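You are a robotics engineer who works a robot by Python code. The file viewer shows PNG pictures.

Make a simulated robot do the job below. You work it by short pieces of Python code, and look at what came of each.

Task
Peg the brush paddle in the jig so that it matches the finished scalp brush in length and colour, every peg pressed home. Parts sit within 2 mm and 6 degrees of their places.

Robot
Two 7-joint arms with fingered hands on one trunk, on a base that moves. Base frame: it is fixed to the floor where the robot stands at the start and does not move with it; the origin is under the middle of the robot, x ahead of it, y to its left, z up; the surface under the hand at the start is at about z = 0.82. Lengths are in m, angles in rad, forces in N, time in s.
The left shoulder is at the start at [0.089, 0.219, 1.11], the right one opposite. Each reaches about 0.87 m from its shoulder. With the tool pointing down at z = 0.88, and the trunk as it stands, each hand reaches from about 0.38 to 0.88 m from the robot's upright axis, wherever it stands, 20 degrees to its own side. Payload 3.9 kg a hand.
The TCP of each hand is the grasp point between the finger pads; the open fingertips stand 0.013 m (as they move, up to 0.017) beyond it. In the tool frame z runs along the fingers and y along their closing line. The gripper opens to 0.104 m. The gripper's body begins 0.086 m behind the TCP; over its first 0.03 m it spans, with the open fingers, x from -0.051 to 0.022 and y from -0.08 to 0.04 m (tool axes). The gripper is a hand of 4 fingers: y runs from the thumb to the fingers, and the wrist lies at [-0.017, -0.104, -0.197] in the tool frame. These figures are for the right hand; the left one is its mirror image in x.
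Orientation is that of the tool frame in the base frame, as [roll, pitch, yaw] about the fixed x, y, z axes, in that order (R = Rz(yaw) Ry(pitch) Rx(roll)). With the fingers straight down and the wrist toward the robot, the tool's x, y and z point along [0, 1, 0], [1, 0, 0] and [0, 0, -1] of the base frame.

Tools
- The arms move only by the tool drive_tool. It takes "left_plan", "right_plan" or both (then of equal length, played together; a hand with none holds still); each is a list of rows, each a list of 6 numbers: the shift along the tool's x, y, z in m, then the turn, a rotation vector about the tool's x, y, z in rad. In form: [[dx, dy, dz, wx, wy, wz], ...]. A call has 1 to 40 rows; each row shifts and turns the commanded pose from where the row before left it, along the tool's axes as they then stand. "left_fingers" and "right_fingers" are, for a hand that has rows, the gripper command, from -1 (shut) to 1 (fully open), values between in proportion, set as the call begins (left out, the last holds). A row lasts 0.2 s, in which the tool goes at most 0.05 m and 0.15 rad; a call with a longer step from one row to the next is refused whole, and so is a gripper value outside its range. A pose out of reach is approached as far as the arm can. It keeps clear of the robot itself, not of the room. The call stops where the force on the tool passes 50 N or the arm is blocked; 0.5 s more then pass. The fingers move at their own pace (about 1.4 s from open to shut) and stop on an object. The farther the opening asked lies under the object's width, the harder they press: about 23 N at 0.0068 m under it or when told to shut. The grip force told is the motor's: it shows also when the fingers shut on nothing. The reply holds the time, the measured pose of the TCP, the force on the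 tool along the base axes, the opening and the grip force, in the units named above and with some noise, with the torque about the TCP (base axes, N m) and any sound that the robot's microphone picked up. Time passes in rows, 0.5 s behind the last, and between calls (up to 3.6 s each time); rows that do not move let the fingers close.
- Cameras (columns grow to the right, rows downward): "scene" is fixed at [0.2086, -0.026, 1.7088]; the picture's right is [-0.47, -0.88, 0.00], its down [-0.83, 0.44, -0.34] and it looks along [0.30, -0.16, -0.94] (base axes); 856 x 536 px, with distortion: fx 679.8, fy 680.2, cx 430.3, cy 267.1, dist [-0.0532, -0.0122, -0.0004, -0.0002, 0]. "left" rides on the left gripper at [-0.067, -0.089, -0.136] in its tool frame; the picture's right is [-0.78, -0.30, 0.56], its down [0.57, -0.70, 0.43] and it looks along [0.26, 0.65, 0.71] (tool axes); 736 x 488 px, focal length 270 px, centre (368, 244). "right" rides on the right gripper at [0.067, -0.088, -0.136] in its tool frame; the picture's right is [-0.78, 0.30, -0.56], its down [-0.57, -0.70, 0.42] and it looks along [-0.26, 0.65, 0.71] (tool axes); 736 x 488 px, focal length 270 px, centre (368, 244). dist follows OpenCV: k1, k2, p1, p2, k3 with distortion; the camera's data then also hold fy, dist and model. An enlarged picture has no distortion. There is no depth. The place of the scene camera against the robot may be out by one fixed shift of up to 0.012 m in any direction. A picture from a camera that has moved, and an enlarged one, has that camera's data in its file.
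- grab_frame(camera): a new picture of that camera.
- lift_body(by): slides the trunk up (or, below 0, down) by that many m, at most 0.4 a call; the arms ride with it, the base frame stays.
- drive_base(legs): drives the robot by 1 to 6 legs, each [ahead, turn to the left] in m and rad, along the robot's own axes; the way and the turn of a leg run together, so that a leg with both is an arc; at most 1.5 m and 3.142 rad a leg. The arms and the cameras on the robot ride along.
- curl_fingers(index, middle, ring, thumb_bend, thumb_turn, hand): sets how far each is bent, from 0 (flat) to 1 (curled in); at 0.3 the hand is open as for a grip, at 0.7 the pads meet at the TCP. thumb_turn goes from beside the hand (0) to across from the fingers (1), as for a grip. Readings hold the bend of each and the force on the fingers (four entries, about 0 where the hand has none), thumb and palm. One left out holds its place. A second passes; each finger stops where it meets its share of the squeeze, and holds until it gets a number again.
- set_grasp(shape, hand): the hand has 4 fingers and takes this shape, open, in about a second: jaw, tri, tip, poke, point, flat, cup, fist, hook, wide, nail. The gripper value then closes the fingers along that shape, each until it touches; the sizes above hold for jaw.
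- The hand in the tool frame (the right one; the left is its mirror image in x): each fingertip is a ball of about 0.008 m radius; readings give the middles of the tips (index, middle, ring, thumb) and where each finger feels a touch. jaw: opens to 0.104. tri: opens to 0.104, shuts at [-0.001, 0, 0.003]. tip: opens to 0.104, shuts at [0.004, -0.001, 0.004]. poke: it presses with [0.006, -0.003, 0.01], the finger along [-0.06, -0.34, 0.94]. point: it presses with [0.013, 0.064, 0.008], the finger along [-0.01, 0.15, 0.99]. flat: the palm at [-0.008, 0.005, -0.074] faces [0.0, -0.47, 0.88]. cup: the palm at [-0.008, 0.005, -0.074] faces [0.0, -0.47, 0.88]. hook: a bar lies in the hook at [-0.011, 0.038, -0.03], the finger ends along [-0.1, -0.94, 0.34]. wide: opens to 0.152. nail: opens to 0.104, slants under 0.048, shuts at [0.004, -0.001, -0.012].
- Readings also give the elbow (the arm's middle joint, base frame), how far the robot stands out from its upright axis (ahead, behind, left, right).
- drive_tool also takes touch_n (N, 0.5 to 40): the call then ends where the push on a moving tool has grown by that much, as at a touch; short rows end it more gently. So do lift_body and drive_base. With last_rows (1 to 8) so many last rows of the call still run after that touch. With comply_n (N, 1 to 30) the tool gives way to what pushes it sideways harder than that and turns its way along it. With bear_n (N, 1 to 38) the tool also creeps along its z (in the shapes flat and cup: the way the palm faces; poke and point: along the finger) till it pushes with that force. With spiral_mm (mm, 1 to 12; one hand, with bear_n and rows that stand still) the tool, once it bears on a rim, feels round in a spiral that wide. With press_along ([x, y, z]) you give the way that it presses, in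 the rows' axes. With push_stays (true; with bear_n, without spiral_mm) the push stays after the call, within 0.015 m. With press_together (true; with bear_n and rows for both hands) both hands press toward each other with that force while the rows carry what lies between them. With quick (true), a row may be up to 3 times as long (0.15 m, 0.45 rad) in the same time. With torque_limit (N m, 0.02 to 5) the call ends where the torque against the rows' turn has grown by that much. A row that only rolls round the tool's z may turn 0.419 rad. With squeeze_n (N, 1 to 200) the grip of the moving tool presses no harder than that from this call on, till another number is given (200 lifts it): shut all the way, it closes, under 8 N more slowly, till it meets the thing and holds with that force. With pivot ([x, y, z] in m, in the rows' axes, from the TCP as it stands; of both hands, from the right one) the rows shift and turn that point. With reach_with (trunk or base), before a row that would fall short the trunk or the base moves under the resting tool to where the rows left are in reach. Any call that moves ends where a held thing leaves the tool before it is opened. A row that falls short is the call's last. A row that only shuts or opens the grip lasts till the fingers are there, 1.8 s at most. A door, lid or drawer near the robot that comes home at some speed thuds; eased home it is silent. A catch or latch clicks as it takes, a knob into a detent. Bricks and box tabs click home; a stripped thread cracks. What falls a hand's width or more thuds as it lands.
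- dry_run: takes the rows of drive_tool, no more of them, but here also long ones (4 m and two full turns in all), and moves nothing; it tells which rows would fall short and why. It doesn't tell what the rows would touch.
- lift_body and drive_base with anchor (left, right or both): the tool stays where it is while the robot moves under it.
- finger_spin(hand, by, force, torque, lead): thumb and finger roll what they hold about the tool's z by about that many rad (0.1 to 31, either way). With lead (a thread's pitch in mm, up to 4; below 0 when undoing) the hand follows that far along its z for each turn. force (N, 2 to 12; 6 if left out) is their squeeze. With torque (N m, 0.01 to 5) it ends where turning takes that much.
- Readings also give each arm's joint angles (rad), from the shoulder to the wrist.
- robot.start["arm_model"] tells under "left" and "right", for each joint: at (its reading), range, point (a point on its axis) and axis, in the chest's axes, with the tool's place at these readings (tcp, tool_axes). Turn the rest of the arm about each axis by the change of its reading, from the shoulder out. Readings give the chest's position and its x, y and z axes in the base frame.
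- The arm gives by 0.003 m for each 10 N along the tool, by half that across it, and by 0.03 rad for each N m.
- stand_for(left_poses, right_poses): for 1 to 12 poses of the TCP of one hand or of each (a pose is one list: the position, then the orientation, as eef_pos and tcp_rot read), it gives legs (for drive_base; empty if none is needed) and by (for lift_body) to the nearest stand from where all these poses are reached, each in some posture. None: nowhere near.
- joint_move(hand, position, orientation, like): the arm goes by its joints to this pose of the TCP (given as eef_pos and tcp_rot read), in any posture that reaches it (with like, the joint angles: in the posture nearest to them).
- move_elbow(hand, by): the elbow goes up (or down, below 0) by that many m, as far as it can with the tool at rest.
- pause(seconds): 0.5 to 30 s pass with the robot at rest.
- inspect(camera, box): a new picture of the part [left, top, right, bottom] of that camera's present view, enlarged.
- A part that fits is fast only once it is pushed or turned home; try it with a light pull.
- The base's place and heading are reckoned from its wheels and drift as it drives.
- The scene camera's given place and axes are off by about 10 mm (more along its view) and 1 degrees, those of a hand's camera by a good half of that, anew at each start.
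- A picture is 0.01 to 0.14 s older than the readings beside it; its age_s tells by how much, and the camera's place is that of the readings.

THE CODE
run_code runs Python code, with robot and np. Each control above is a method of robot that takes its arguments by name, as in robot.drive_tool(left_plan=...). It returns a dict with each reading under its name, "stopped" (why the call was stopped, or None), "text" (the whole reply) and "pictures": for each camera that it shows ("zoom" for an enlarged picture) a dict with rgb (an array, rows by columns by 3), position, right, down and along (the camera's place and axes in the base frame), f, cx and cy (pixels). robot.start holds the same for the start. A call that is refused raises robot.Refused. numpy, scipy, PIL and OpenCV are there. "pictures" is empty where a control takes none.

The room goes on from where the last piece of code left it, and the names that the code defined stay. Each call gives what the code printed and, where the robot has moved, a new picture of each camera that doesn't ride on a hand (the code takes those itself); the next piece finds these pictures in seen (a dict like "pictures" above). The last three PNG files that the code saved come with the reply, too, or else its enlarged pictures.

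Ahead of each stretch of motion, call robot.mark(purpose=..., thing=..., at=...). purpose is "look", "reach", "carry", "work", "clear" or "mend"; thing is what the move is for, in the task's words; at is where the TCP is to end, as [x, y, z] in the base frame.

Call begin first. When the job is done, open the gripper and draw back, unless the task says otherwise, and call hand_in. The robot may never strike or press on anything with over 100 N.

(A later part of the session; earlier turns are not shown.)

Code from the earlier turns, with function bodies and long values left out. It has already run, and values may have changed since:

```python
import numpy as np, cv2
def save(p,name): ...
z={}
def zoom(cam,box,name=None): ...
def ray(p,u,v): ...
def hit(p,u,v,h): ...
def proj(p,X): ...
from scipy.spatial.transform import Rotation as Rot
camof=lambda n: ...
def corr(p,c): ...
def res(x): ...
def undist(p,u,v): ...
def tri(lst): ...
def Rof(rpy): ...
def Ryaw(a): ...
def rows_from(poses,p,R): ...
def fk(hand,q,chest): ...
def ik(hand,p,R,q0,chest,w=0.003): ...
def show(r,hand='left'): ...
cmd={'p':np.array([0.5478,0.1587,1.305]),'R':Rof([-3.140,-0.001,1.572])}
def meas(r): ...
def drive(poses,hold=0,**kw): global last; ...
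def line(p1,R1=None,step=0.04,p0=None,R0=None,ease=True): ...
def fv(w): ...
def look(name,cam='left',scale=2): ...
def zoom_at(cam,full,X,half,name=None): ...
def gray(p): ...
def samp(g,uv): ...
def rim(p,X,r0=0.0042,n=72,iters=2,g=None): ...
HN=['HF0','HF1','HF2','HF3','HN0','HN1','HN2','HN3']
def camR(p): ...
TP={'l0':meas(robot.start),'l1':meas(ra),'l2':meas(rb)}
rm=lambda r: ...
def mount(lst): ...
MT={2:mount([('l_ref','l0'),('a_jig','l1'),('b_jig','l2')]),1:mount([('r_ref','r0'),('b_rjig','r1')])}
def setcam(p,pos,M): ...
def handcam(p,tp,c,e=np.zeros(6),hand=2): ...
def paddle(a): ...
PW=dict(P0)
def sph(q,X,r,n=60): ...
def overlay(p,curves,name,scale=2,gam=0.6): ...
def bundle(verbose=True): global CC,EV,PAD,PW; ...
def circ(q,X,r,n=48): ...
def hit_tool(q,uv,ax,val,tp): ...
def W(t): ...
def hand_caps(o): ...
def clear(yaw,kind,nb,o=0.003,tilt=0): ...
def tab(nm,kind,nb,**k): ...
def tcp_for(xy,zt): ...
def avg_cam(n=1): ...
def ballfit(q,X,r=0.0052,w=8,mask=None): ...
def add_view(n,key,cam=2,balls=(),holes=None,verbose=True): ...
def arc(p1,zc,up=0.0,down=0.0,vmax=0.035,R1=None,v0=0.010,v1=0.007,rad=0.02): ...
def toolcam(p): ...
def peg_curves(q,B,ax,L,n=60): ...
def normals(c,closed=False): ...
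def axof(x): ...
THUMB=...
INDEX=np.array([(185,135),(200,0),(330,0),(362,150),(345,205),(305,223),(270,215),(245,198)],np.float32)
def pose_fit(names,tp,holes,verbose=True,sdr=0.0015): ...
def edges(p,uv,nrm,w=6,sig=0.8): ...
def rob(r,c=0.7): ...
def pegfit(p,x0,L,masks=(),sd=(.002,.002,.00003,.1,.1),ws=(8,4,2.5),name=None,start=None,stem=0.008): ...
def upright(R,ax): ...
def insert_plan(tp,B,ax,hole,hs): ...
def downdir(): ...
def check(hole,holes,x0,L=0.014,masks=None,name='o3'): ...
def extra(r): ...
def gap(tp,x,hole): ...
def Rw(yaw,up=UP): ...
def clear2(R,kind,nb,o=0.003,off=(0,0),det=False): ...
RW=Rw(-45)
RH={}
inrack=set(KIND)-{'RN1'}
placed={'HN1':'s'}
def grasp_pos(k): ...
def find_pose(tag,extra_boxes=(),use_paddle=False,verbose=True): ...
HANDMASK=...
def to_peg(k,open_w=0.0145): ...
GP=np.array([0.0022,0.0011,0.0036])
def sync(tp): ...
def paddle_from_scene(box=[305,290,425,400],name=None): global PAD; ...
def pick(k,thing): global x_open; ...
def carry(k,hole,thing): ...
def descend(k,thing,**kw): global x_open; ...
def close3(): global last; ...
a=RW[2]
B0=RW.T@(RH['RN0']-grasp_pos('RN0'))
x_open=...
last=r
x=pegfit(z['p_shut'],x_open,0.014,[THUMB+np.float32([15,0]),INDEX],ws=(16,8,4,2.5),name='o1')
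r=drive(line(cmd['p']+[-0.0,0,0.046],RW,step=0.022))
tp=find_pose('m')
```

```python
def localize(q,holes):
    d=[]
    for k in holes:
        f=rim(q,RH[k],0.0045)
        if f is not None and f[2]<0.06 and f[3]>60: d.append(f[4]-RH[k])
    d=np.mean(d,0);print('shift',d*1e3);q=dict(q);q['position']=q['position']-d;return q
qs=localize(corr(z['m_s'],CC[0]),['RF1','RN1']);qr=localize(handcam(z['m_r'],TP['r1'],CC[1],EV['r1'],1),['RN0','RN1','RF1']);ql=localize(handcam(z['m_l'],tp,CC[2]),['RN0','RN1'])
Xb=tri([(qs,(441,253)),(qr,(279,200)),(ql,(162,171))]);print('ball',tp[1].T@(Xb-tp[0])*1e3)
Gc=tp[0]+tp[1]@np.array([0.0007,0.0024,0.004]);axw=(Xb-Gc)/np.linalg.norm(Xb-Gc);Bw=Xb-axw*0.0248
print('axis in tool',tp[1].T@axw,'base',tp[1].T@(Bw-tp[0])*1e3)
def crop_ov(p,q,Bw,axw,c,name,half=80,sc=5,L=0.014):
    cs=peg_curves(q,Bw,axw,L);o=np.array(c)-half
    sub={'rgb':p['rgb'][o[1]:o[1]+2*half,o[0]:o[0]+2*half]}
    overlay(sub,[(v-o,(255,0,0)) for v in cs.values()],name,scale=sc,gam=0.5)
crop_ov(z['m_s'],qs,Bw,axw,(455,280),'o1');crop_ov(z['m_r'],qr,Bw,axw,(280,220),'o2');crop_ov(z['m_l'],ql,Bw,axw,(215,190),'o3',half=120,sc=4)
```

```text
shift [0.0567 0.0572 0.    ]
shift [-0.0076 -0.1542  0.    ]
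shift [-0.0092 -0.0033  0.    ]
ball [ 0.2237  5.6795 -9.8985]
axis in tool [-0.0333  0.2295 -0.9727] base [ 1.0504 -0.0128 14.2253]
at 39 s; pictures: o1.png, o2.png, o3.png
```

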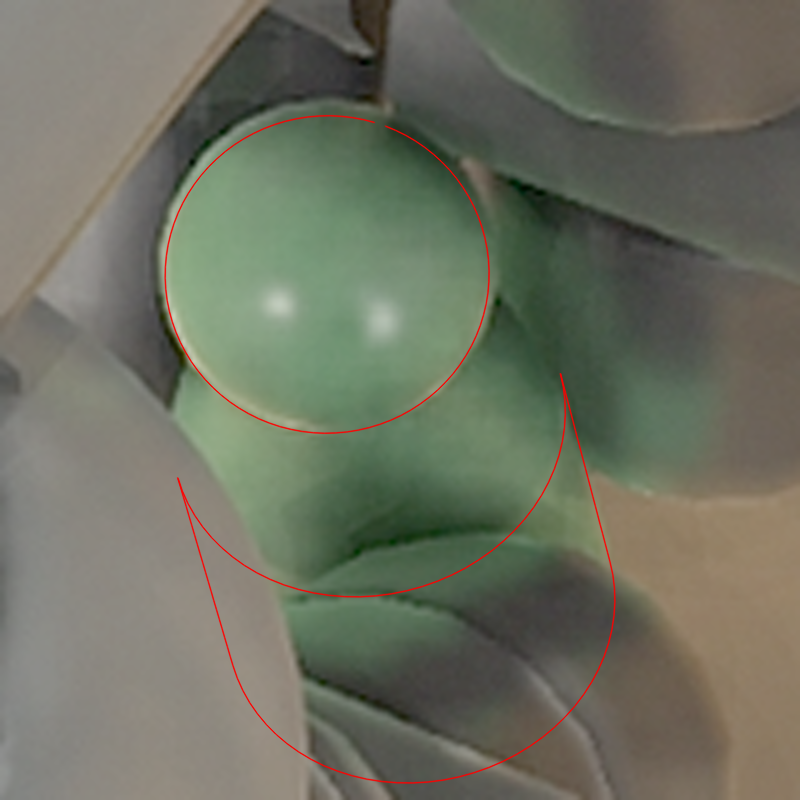

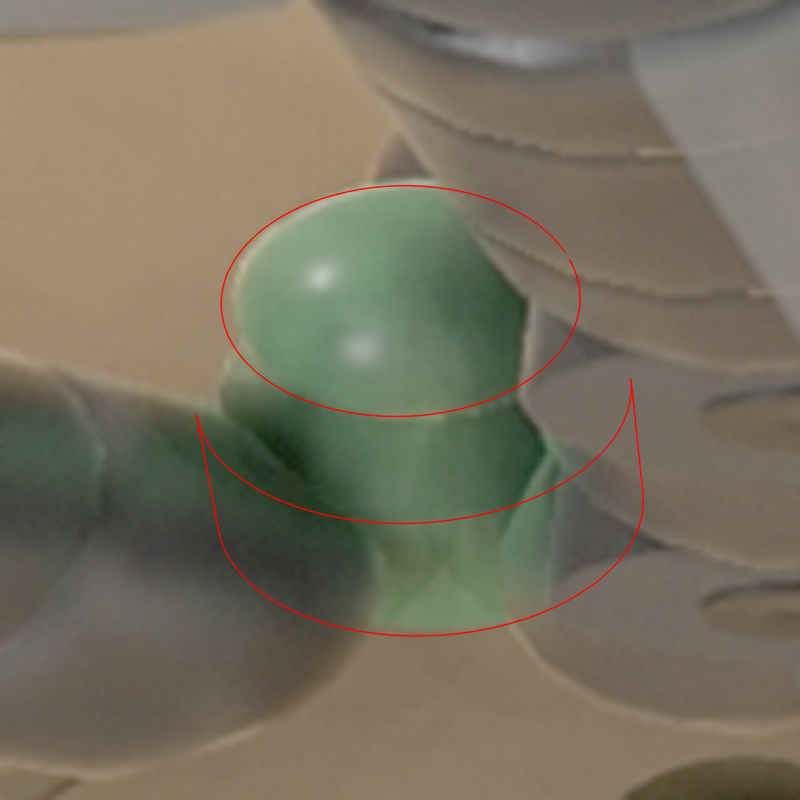

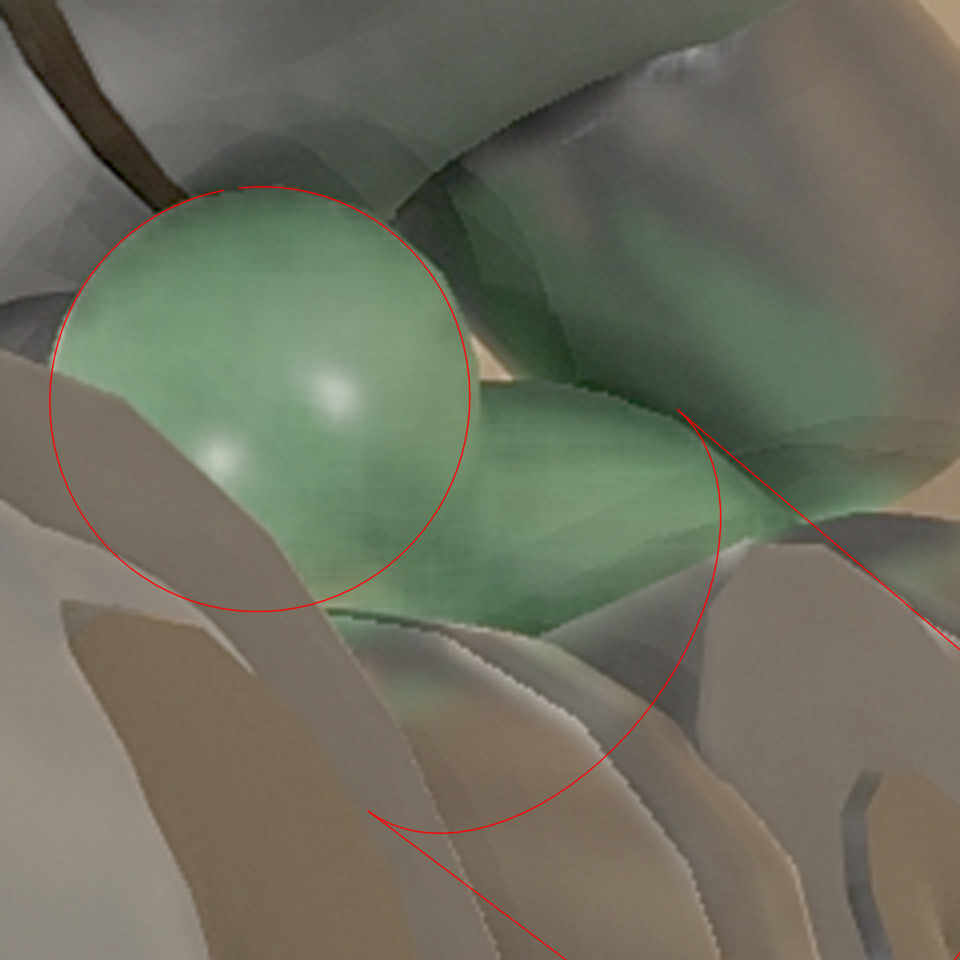

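```python
B=np.array([0.0012,-0.0001,0.0142]);ax=np.array([-0.036,0.235,-0.971]);ax/=np.linalg.norm(ax)
sync(tp);Rp=upright(Ryaw(np.radians(-62)),ax)
seat=PW['HF1']-Rp@B
robot.mark(purpose='carry',thing='short green peg',at=[float(a) for a in seat])
ps=arc(seat+[0,0,0.016],cmd['p'][2],R1=Rp,vmax=0.03);print(np.array([p for p,_ in ps]))
r=drive(ps);print(r.get('left_touch'),r['left_bend'])
def paddle_pose(verbose=True):
    tp=meas(last);full=handcam(z['L4'],tp,CC[2]);ns=[];ks=[]
    for k in HN:
        if k in placed: continue
        u,v=proj(full,PW[k])
        if 20<u<716 and 20<v<468 and cv2.pointPolygonTest(HANDMASK,(float(u),float(v)),True)<-3:
            z['t_'+k]=zoom_at('left',full,PW[k],42);ns.append('t_'+k);ks.append(k)
    return pose_fit(ns,tp,ks,verbose)
tp=paddle_pose();print('actual-cmd',(tp[0]-cmd['p'])*1e3,Rot.from_matrix(tp[1]@cmd['R'].T).as_rotvec())
zoom('left',[325,260,445,345],'n_l');zoom('scene',[315,300,395,370],'n_s');look('L6')
```

```text
[[ 0.5088 -0.0076  0.8934]
 [ 0.4948 -0.0148  0.8934]
 [ 0.4743 -0.0253  0.8934]
 [ 0.4536 -0.0359  0.8921]
 [ 0.4402 -0.0428  0.8868]
 [ 0.4345 -0.0457  0.8783]
 [ 0.4339 -0.046   0.871 ]]
stopped: None t 40.7 pos [ 0.4337 -0.0472  0.8711] err mm [-0.1658 -1.1518  0.0537] rot err [0.0039 0.0009 0.0055] 
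  F [0.4, 0.3, 0.8] w 0.005 grip 8.2 ff [2.3, 5.8, 0.1, 0.0, 7.0, 0.0] 
  tips [[-0.008, 0.0112, 0.0065], [0.0113, 0.008, 0.0035], [0.0391, 0.0965, -0.024], [-0.0061, -0.0081, 0.0027]]
[[-0.0037, 0.0067, 0.0048], [0.006, 0.0048, 0.0033], None, [-0.0031, -0.0028, 0.0044]] [0.64, 0.7, 0.0, 0.7, 0.98]
holes ['HF0', 'HN0', 'HF2', 'HF3', 'HN2', 'HF2', 'HF3', 'HN2', 'HN3', 'HF0', 'HN0', 'HF2', 'HF3', 'HN2', 'HN3', 'HF3', 'HN2', 'HN3'] e [ 0.63  1.3  -0.   -0.76  0.22 -0.48] rms 0.57
actual-cmd [0.4691 0.1531 0.0504] [0.0031 0.0011 0.005 ]
at 41 s; pictures: scene, n_l.png, n_s.png, L6.png
```

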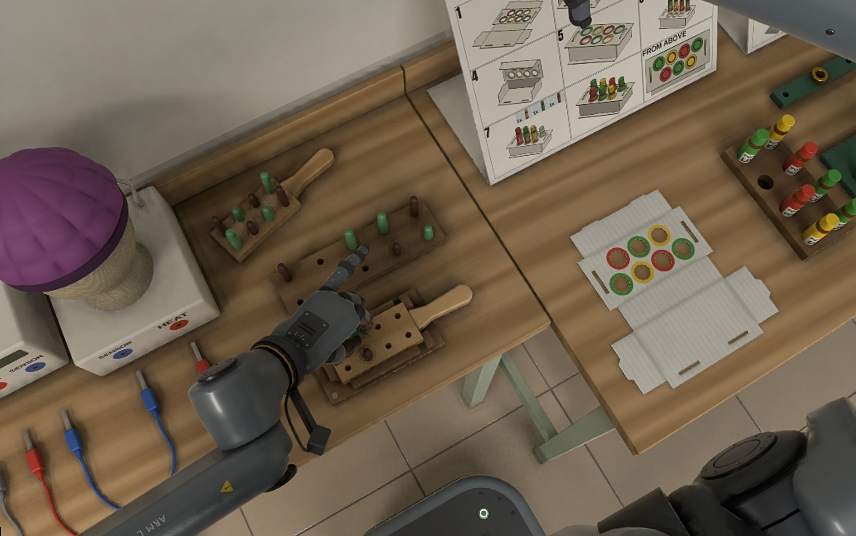

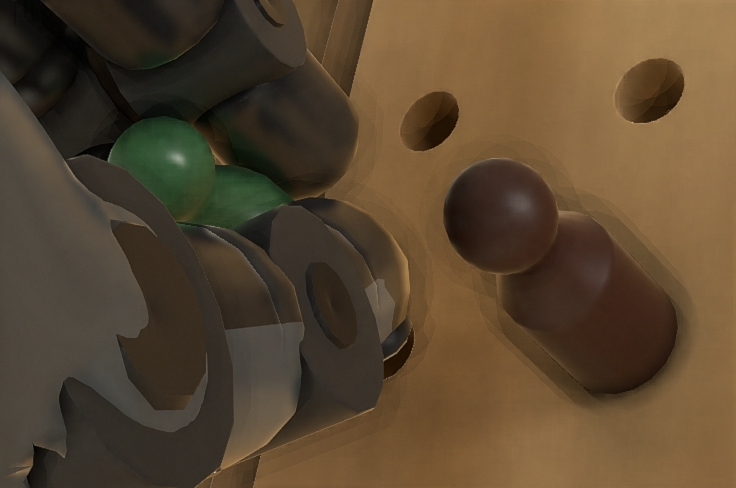

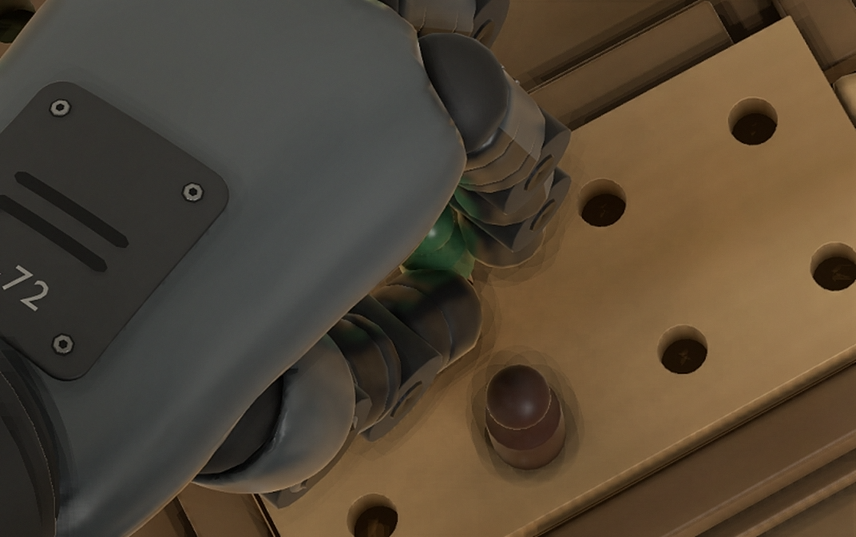

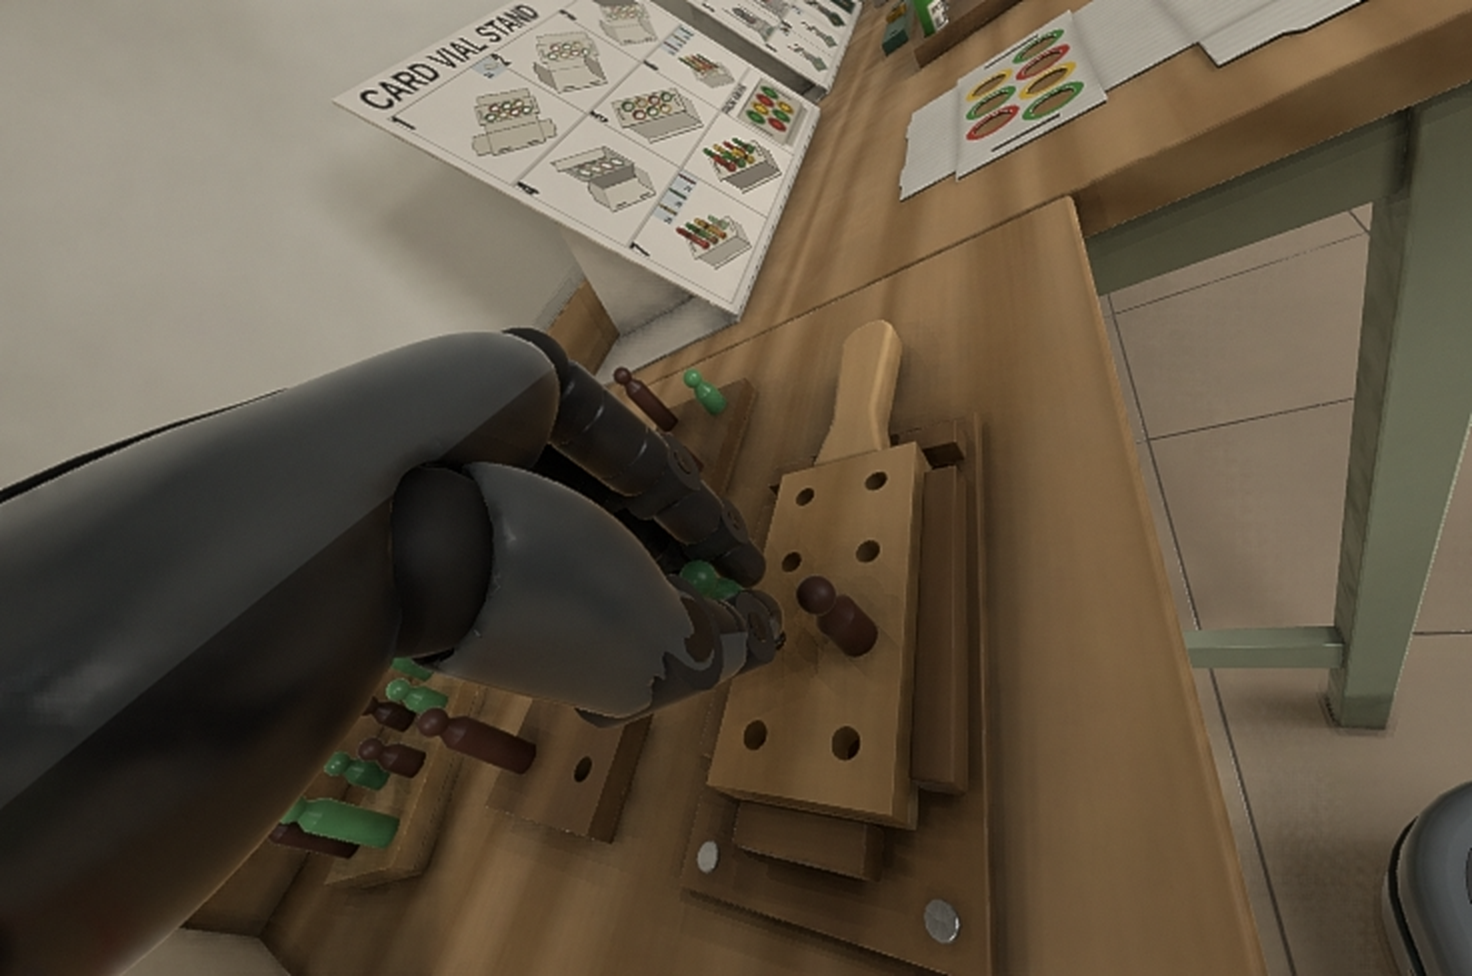

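```python
def seated_check(p,tp,hole,L,name=None):
    Bt=tp[1].T@(PW[hole]-tp[0]);a=tp[1][2];a=a/-a[2]
    x=pegfit(p,np.r_[Bt,a[0],a[1]],L,[],ws=(8,4,2.5),name=name);print(hole,'tilt',(x[3:]-a[:2]).round(3),end=' ');return gap(tp,x,hole)
seated_check(z['n_l'],tp,'HN1',0.014)
sync(tp)
ps=insert_plan(tp,B,ax,PW['HF1'],[0.0135,0.011,0.0085,0.0065,0.005,0.004])
r=drive(ps,touch_n=4);print(r.get('left_touch'),r['left_bend'],r.get('heard'))
tp=paddle_pose();print('hole in tool',tp[1].T@(PW['HF1']-tp[0])*1e3,'shoulder height',(tp[0]+tp[1]@B-PW['HF1'])*1e3)
zoom('left',[325,260,445,345],'n_l2');zoom('scene',[315,300,395,370],'n_s')
```

```text
HN1 tilt [-0.004  0.011] gap mm 0.51, miss 0.01
stopped: None t 42.2 pos [ 0.4332 -0.0465  0.8611] err mm [-0.6531 -0.4411  2.0537] rot err [-0.0024  0.0021 -0.0073] 
  F [-0.1, 1.4, 2.8] w 0.0044 grip 8.4 ff [2.3, 6.6, 0.0, 0.1, 8.0, 0.0] 
  tips [[-0.008, 0.0112, 0.0065], [0.0105, 0.007, 0.0041], [0.0391, 0.0965, -0.024], [-0.0074, -0.008, 0.0017]]
[[-0.004, 0.0075, 0.0048], [0.0062, 0.005, 0.0047], None, [-0.003, -0.0034, 0.0022]] [0.65, 0.7, 0.0, 0.71, 0.98] None
holes ['HF2', 'HF3', 'HN2', 'HF2', 'HF3', 'HN2', 'HN3', 'HN0', 'HF2', 'HF3', 'HN2', 'HN3', 'HF3', 'HN2', 'HN3'] e [ 0.3   0.15 -0.1  -0.06  0.61  1.33] rms 0.32
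hole in tool [ 1.955  -1.6036 19.9357] shoulder height [-0.4107 -0.3363  5.9537]
at 42 s; pictures: scene, n_l2.png, n_s.png
```

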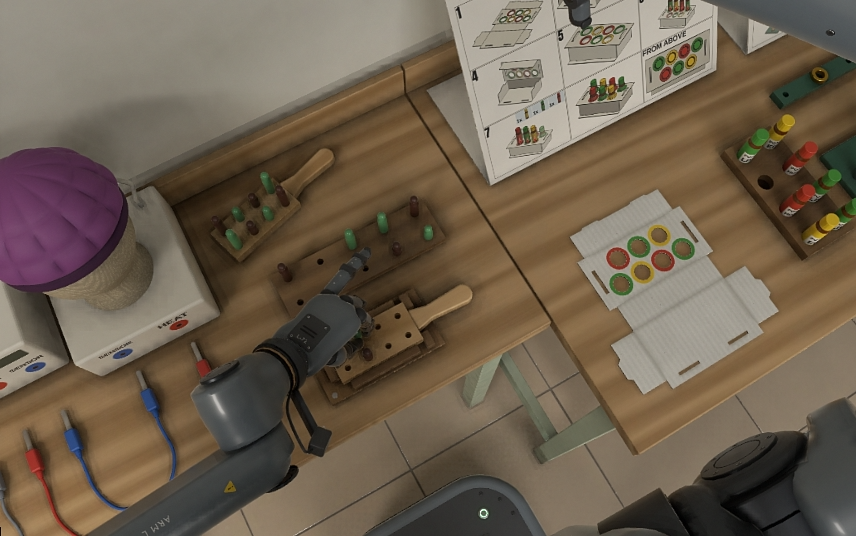

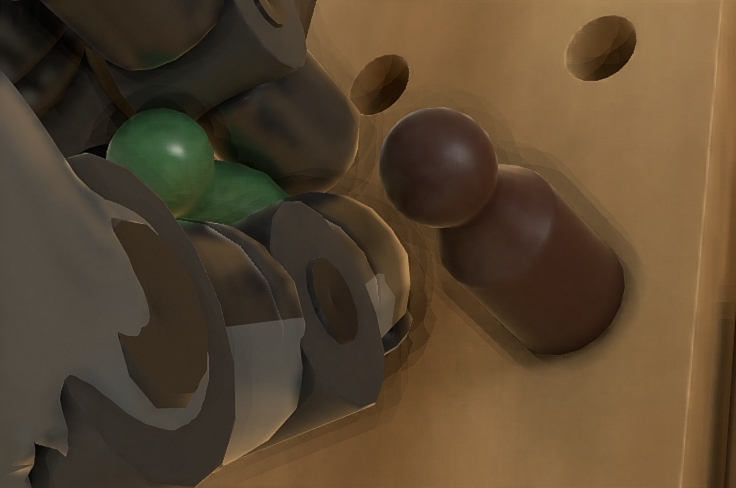

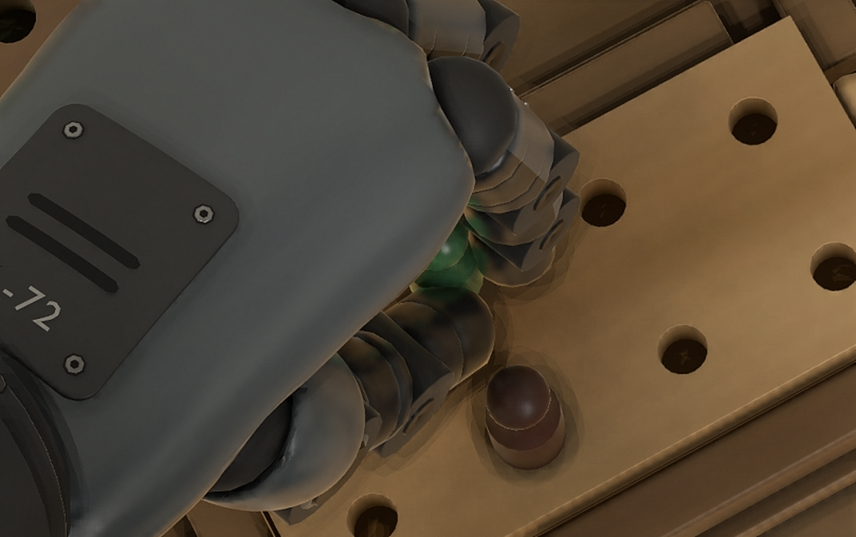

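```python
robot.mark(purpose='work',thing='short green peg',at=[float(a) for a in seat])
p0=cmd['p'].copy()
r=drive([(p0+[0.0002*i/4,0.0002*i/4,-0.0025*i],cmd['R']) for i in range(1,5)],touch_n=10);print(r.get('left_touch'),r['left_bend'],r.get('heard'))
tp=paddle_pose();print('hole in tool',tp[1].T@(PW['HF1']-tp[0])*1e3,'shoulder height',(tp[0]+tp[1]@B-PW['HF1'])*1e3)
zoom('left',[325,260,445,345],'n_l3');zoom('scene',[315,300,395,370],'n_s')
```

```text
stopped: None t 43.4 pos [ 0.4335 -0.0474  0.8559] err mm [-0.5531 -1.5411  6.8537] rot err [-0.0069  0.002  -0.0072] 
  F [-1.6, 1.6, 9.1] w 0.0033 grip 8.1 ff [3.4, 5.1, 0.1, 0.0, 8.5, 0.1] 
  tips [[-0.008, 0.0112, 0.0065], [0.0105, 0.0098, 0.0045], [0.0391, 0.0965, -0.024], [-0.0069, -0.0061, 0.0008]]
[[-0.0032, 0.0098, 0.0031], [0.0059, 0.0083, 0.0054], None, [-0.0033, -0.0008, 0.003]] [0.64, 0.67, 0.0, 0.69, 0.98] None
holes ['HN2', 'HN2', 'HN0', 'HN2', 'HN2'] e [-0.23  1.33 -1.55  0.73 -0.35 -0.41] rms 1.06
hole in tool [ 1.7803  0.2494 13.562 ] shoulder height [-0.6253 -0.1167 -0.6792]
at 43 s; pictures: scene, n_l3.png, n_s.png
```

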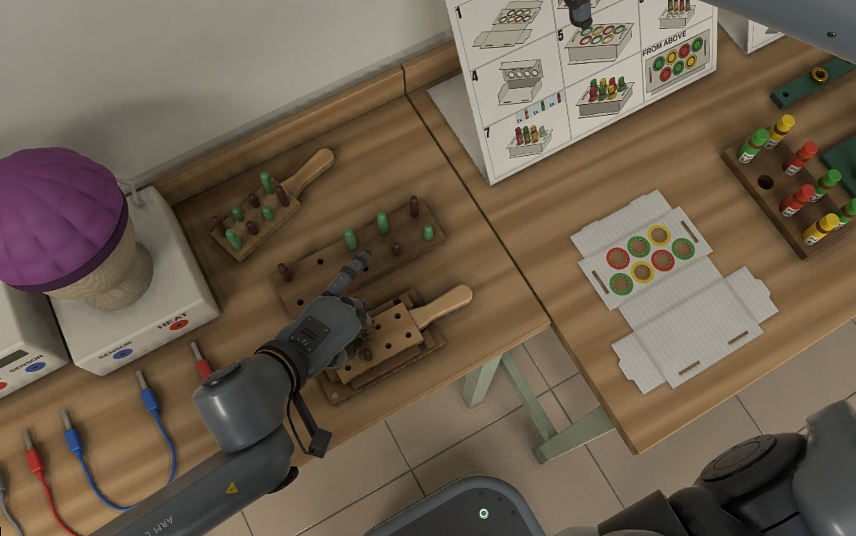

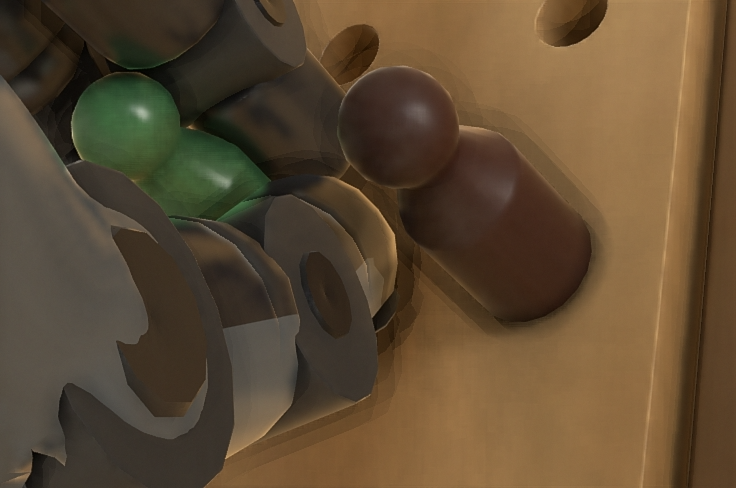

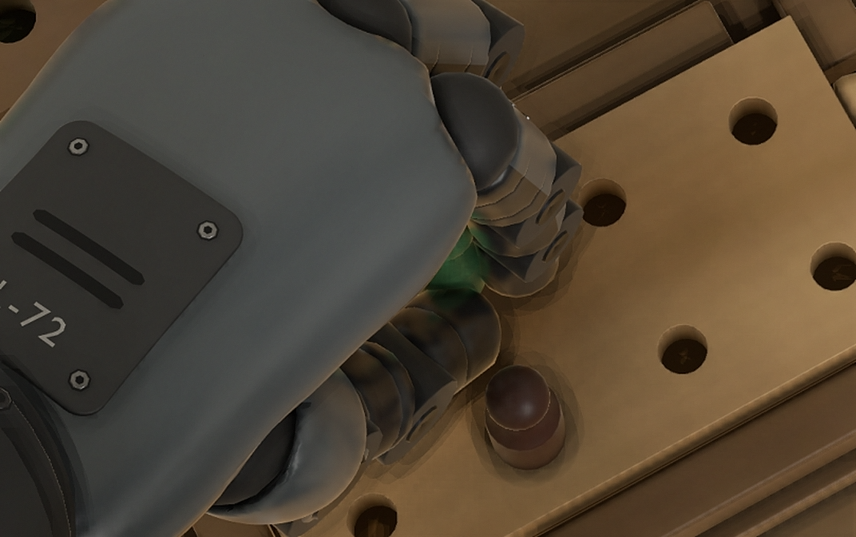

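```python
p=z['n_l3'];q=toolcam(p)
c=MT[2][0]+CC[2][:3]
def ball_uv(p,uv,depth=0.15,w=10):
    q=toolcam(p);X=q['position']+ray(q,*uv)*depth;f=ballfit(q,X,0.0053,w=w);return f
f=ball_uv(p,(126,126),0.152);print(f[:3])
f1=ball_uv(p,(398,127),0.135);print(f1[:3])
for nm,ff,hole in [('green',f,'HF1'),('brown',f1,'HN1')]:
    print(nm,end=' ');g_=gap(tp,ff[3],hole);print('  over nominal',(g_-0.0248)*1e3)
qs=corr(z['n_s'],CC[0]);cv=[]
for h in [0.0,0.0055]:
    cs=peg_curves(qs,PW['HF1']+[0,0,h],np.array([0,0,1.]),0.014);cv+=[(v,(255,0,0) if h else (0,255,255)) for v in cs.values()]
overlay(z['n_s'],cv,'o1')
ql=handcam(p,tp,CC[2]);cs=peg_curves(ql,PW['HF1']+[0,0,0.0055],np.array([0,0,1.]),0.014);overlay(p,[(v,(255,0,0)) for v in cs.values()],'o2')
zoom('right',[0,290,90,370],'n_r')
```

```text
(array([125.7956, 126.1546]), np.float64(5.252610856221805), np.float64(0.1562185999001458))
(array([397.7537, 127.8456]), np.float64(5.14281373316134), np.float64(0.29481445167589887))
green gap mm 30.34, miss 1.47
  over nominal 5.538459534463368
brown gap mm 25.15, miss 0.07
  over nominal 0.34843421262108903
at 43 s; pictures: o1.png, o2.png, n_r.png
```

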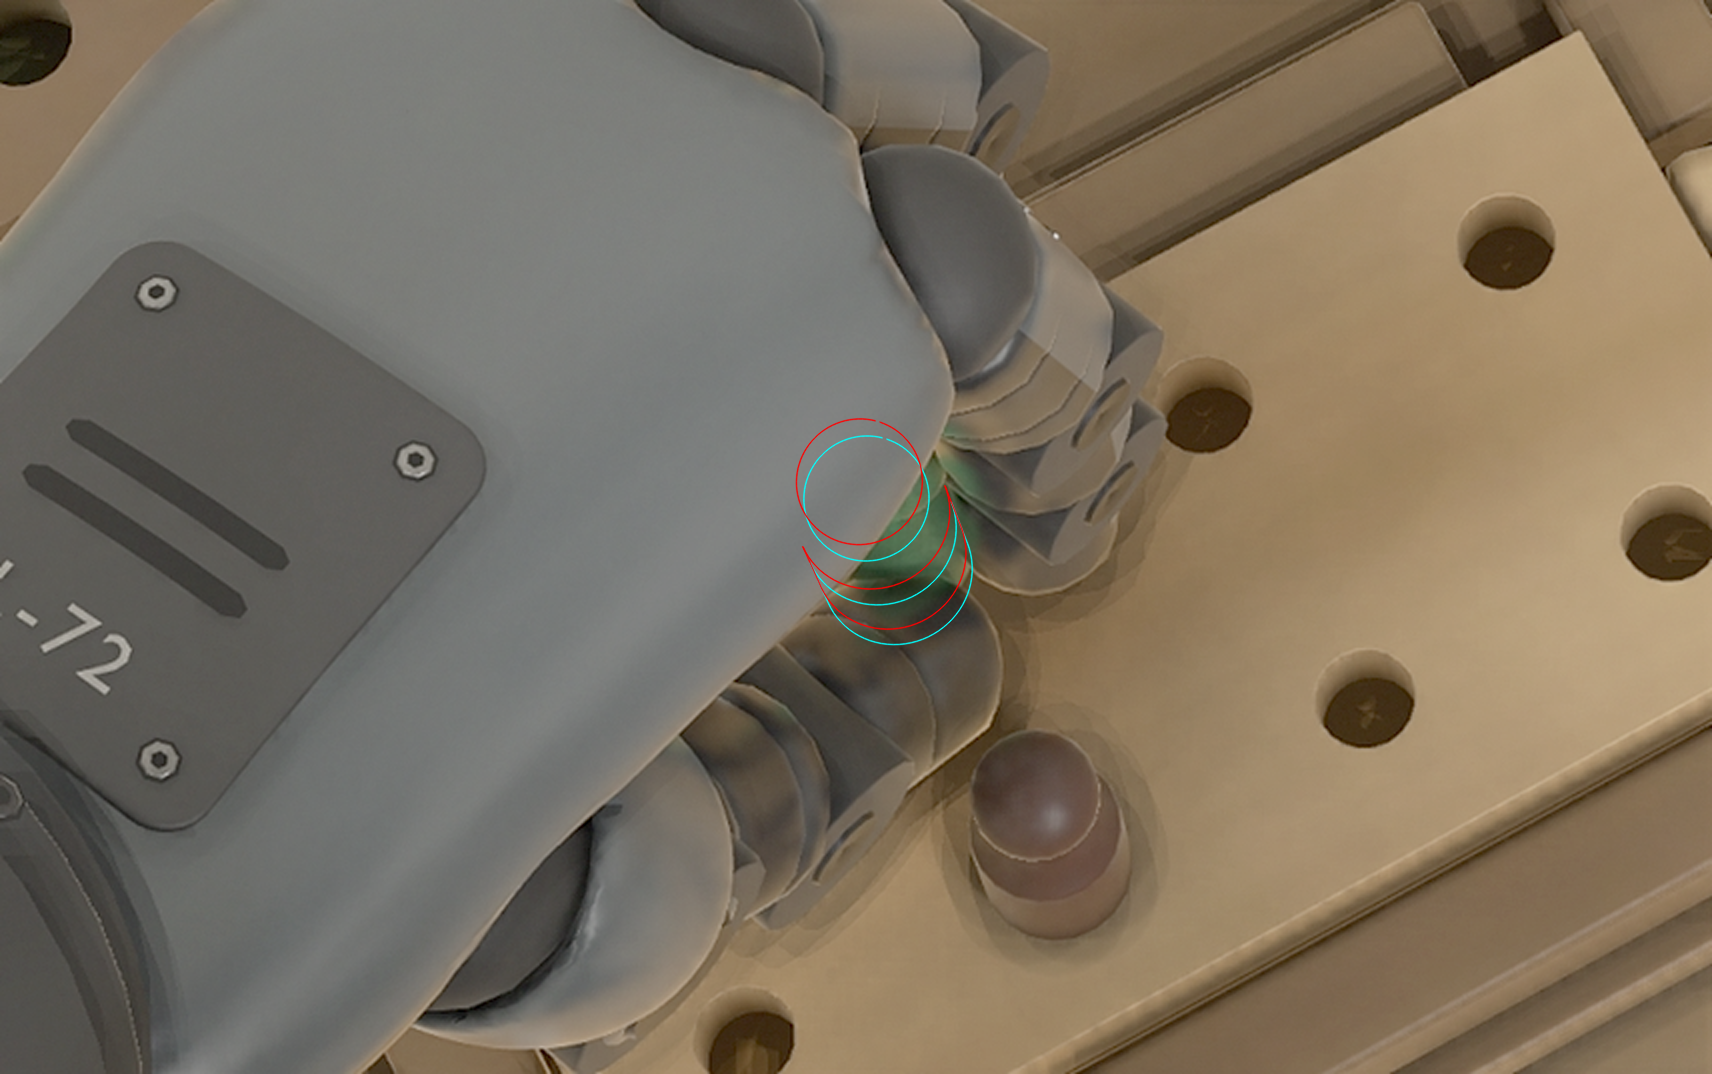

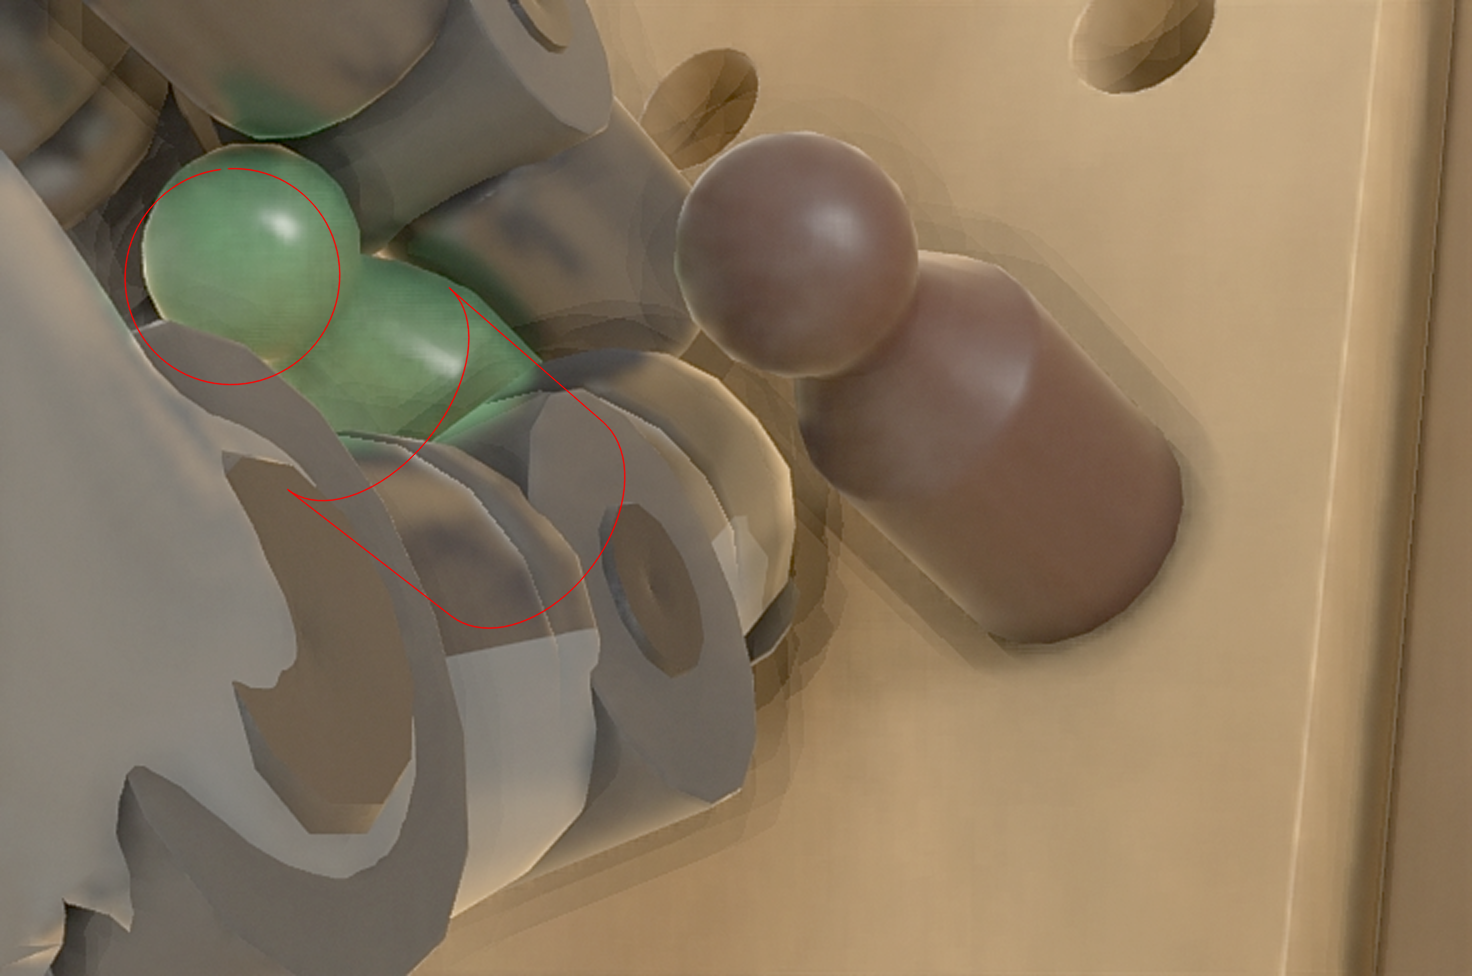

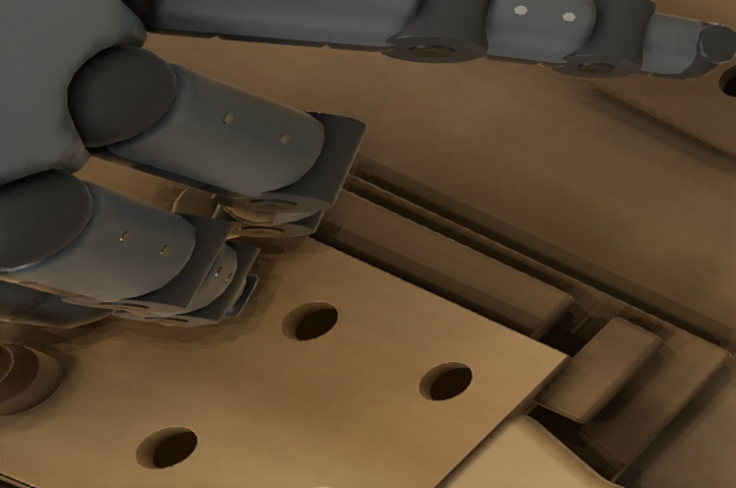

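```python
p=z['e_peg'];q=toolcam(p);Bt=np.array([2.6,1.95,16.0])*1e-3;a=axof([0,0,0,-0.02,0.065]);o=np.array([300,230])
sub={'rgb':np.clip((p['rgb'][230:320,300:390].astype(float)-25)*2.2,0,255).astype(np.uint8)}
overlay(sub,[],'o1',scale=10,gam=0.8)
overlay(sub,[(circ(q,Bt-a*s,0.004)-o,c) for s,c in [(0.004,(0,255,0)),(0.006,(255,0,0)),(0.008,(0,255,255)),(0.010,(255,255,0))]],'o2',scale=10,gam=0.8)
```

```text
at 43 s; pictures: o1.png, o2.png
```

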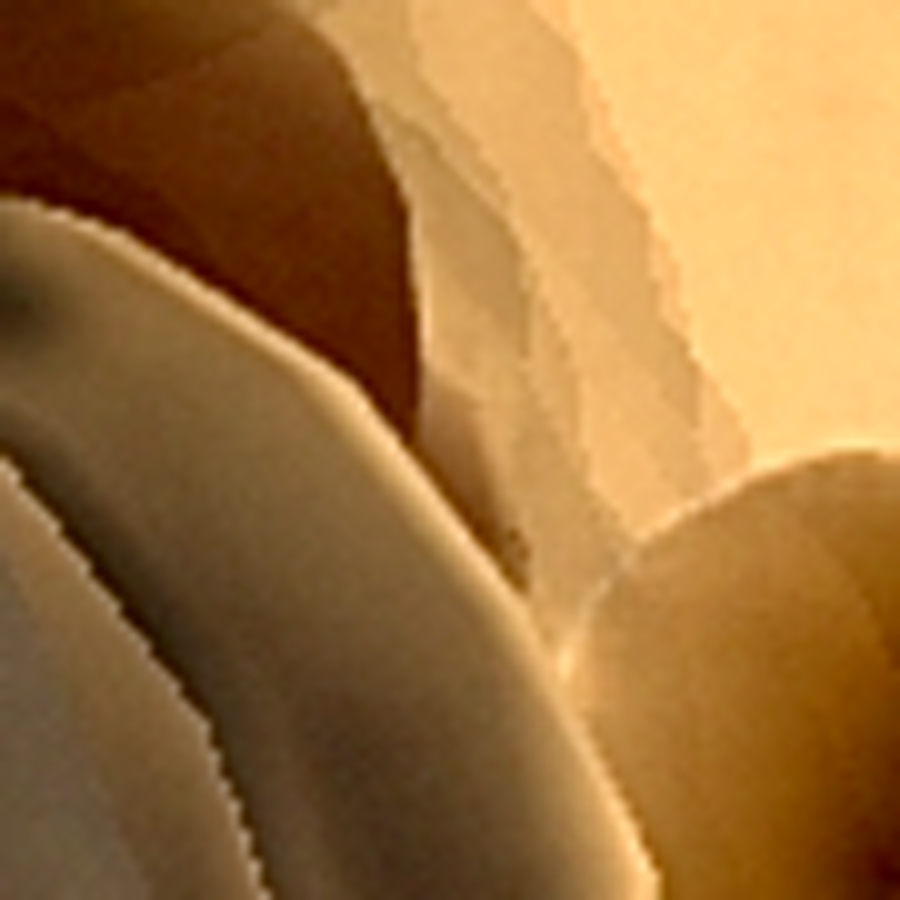

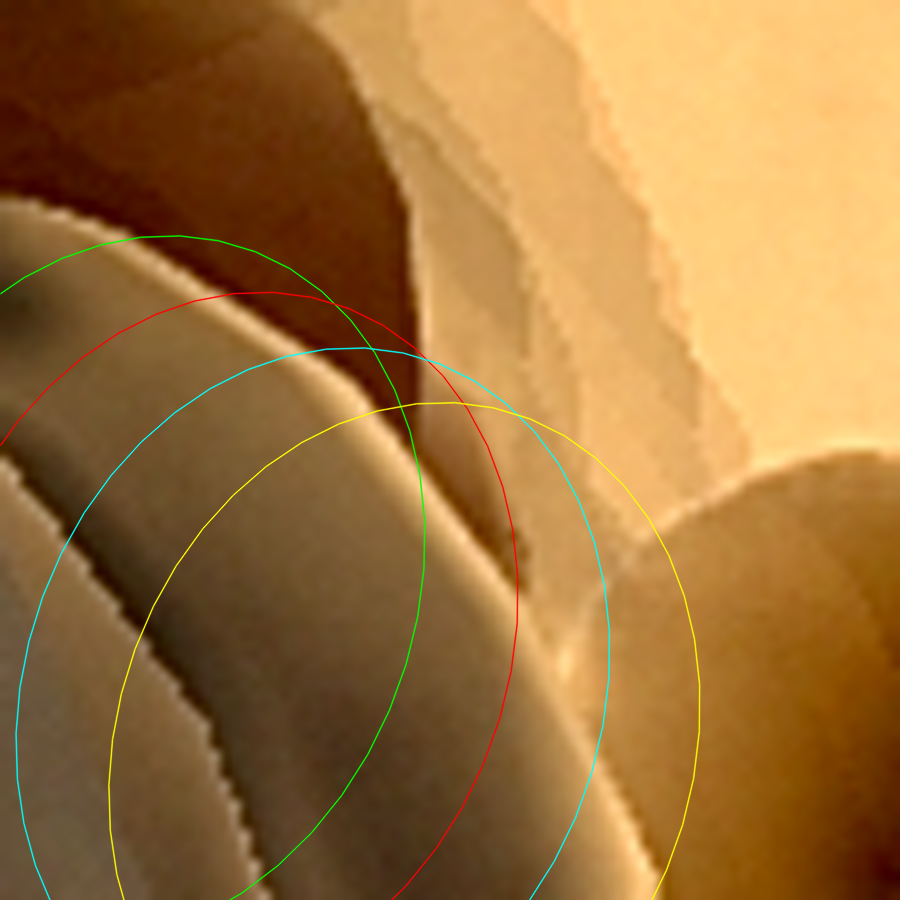

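```python
act=(tp[0].copy(),tp[1].copy())
# the command lies deeper than the hand: first take the load off
unl=cmd['p']+[0,0,0.0062]
Rn=Rw(-55);gp=PW['HF1']+[0,0,0.0055+0.0128]-Rn@GP
robot.mark(purpose='mend',thing='short green peg',at=[float(a) for a in gp])
ps=[(unl,cmd['R'])]*4+line(gp,Rn,step=0.004,p0=unl,R0=cmd['R'],ease=False)
print(np.array([p for p,_ in ps]))
r=drive(ps,left_fingers=fv(0.0135),squeeze_n=20);print(r.get('left_touch'),r['left_bend'],r['left_shape'])
tp=paddle_pose();print('actual-cmd',(tp[0]-cmd['p'])*1e3,'hole in tool',tp[1].T@(PW['HF1']-tp[0])*1e3)
zoom('left',[325,260,445,345],'n_l4');zoom('scene',[315,300,395,370],'n_s')
```

```text
[[ 0.4341 -0.0459  0.8552]
 [ 0.4341 -0.0459  0.8552]
 [ 0.4341 -0.0459  0.8552]
 [ 0.4341 -0.0459  0.8552]
 [ 0.4339 -0.0468  0.8578]
 [ 0.4337 -0.0478  0.8604]
 [ 0.4335 -0.0487  0.863 ]]
stopped: None t 45.3 pos [ 0.4326 -0.0501  0.8637] err mm [-0.8786 -1.3936  0.6554] rot err [-0.002  -0.0001 -0.0061] 
  F [0.7, 0.5, 0.5] w 0.0128 grip 0.0 ff [0.1, 0.0, 0.0, 0.0, 0.0, 0.0] 
  tips [[-0.0073, 0.0144, 0.0057], [0.0108, 0.0158, 0.0039], [0.0304, -0.0067, -0.0504], [0.0, -0.017, 0.0033]]
None [0.64, 0.64, 0.93, 0.65, 1.0] tri
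holes ['HF2', 'HF3', 'HN2', 'HF3', 'HN3', 'HN0', 'HF2', 'HF3', 'HN2', 'HF3', 'HN3'] e [ 0.95  1.34 -0.47  0.68 -0.9   0.31] rms 0.82
actual-cmd [ 0.0687 -0.0542  0.181 ] hole in tool [ 2.5492 -0.3227 22.0256]
at 45 s; pictures: scene, n_l4.png, n_s.png
```

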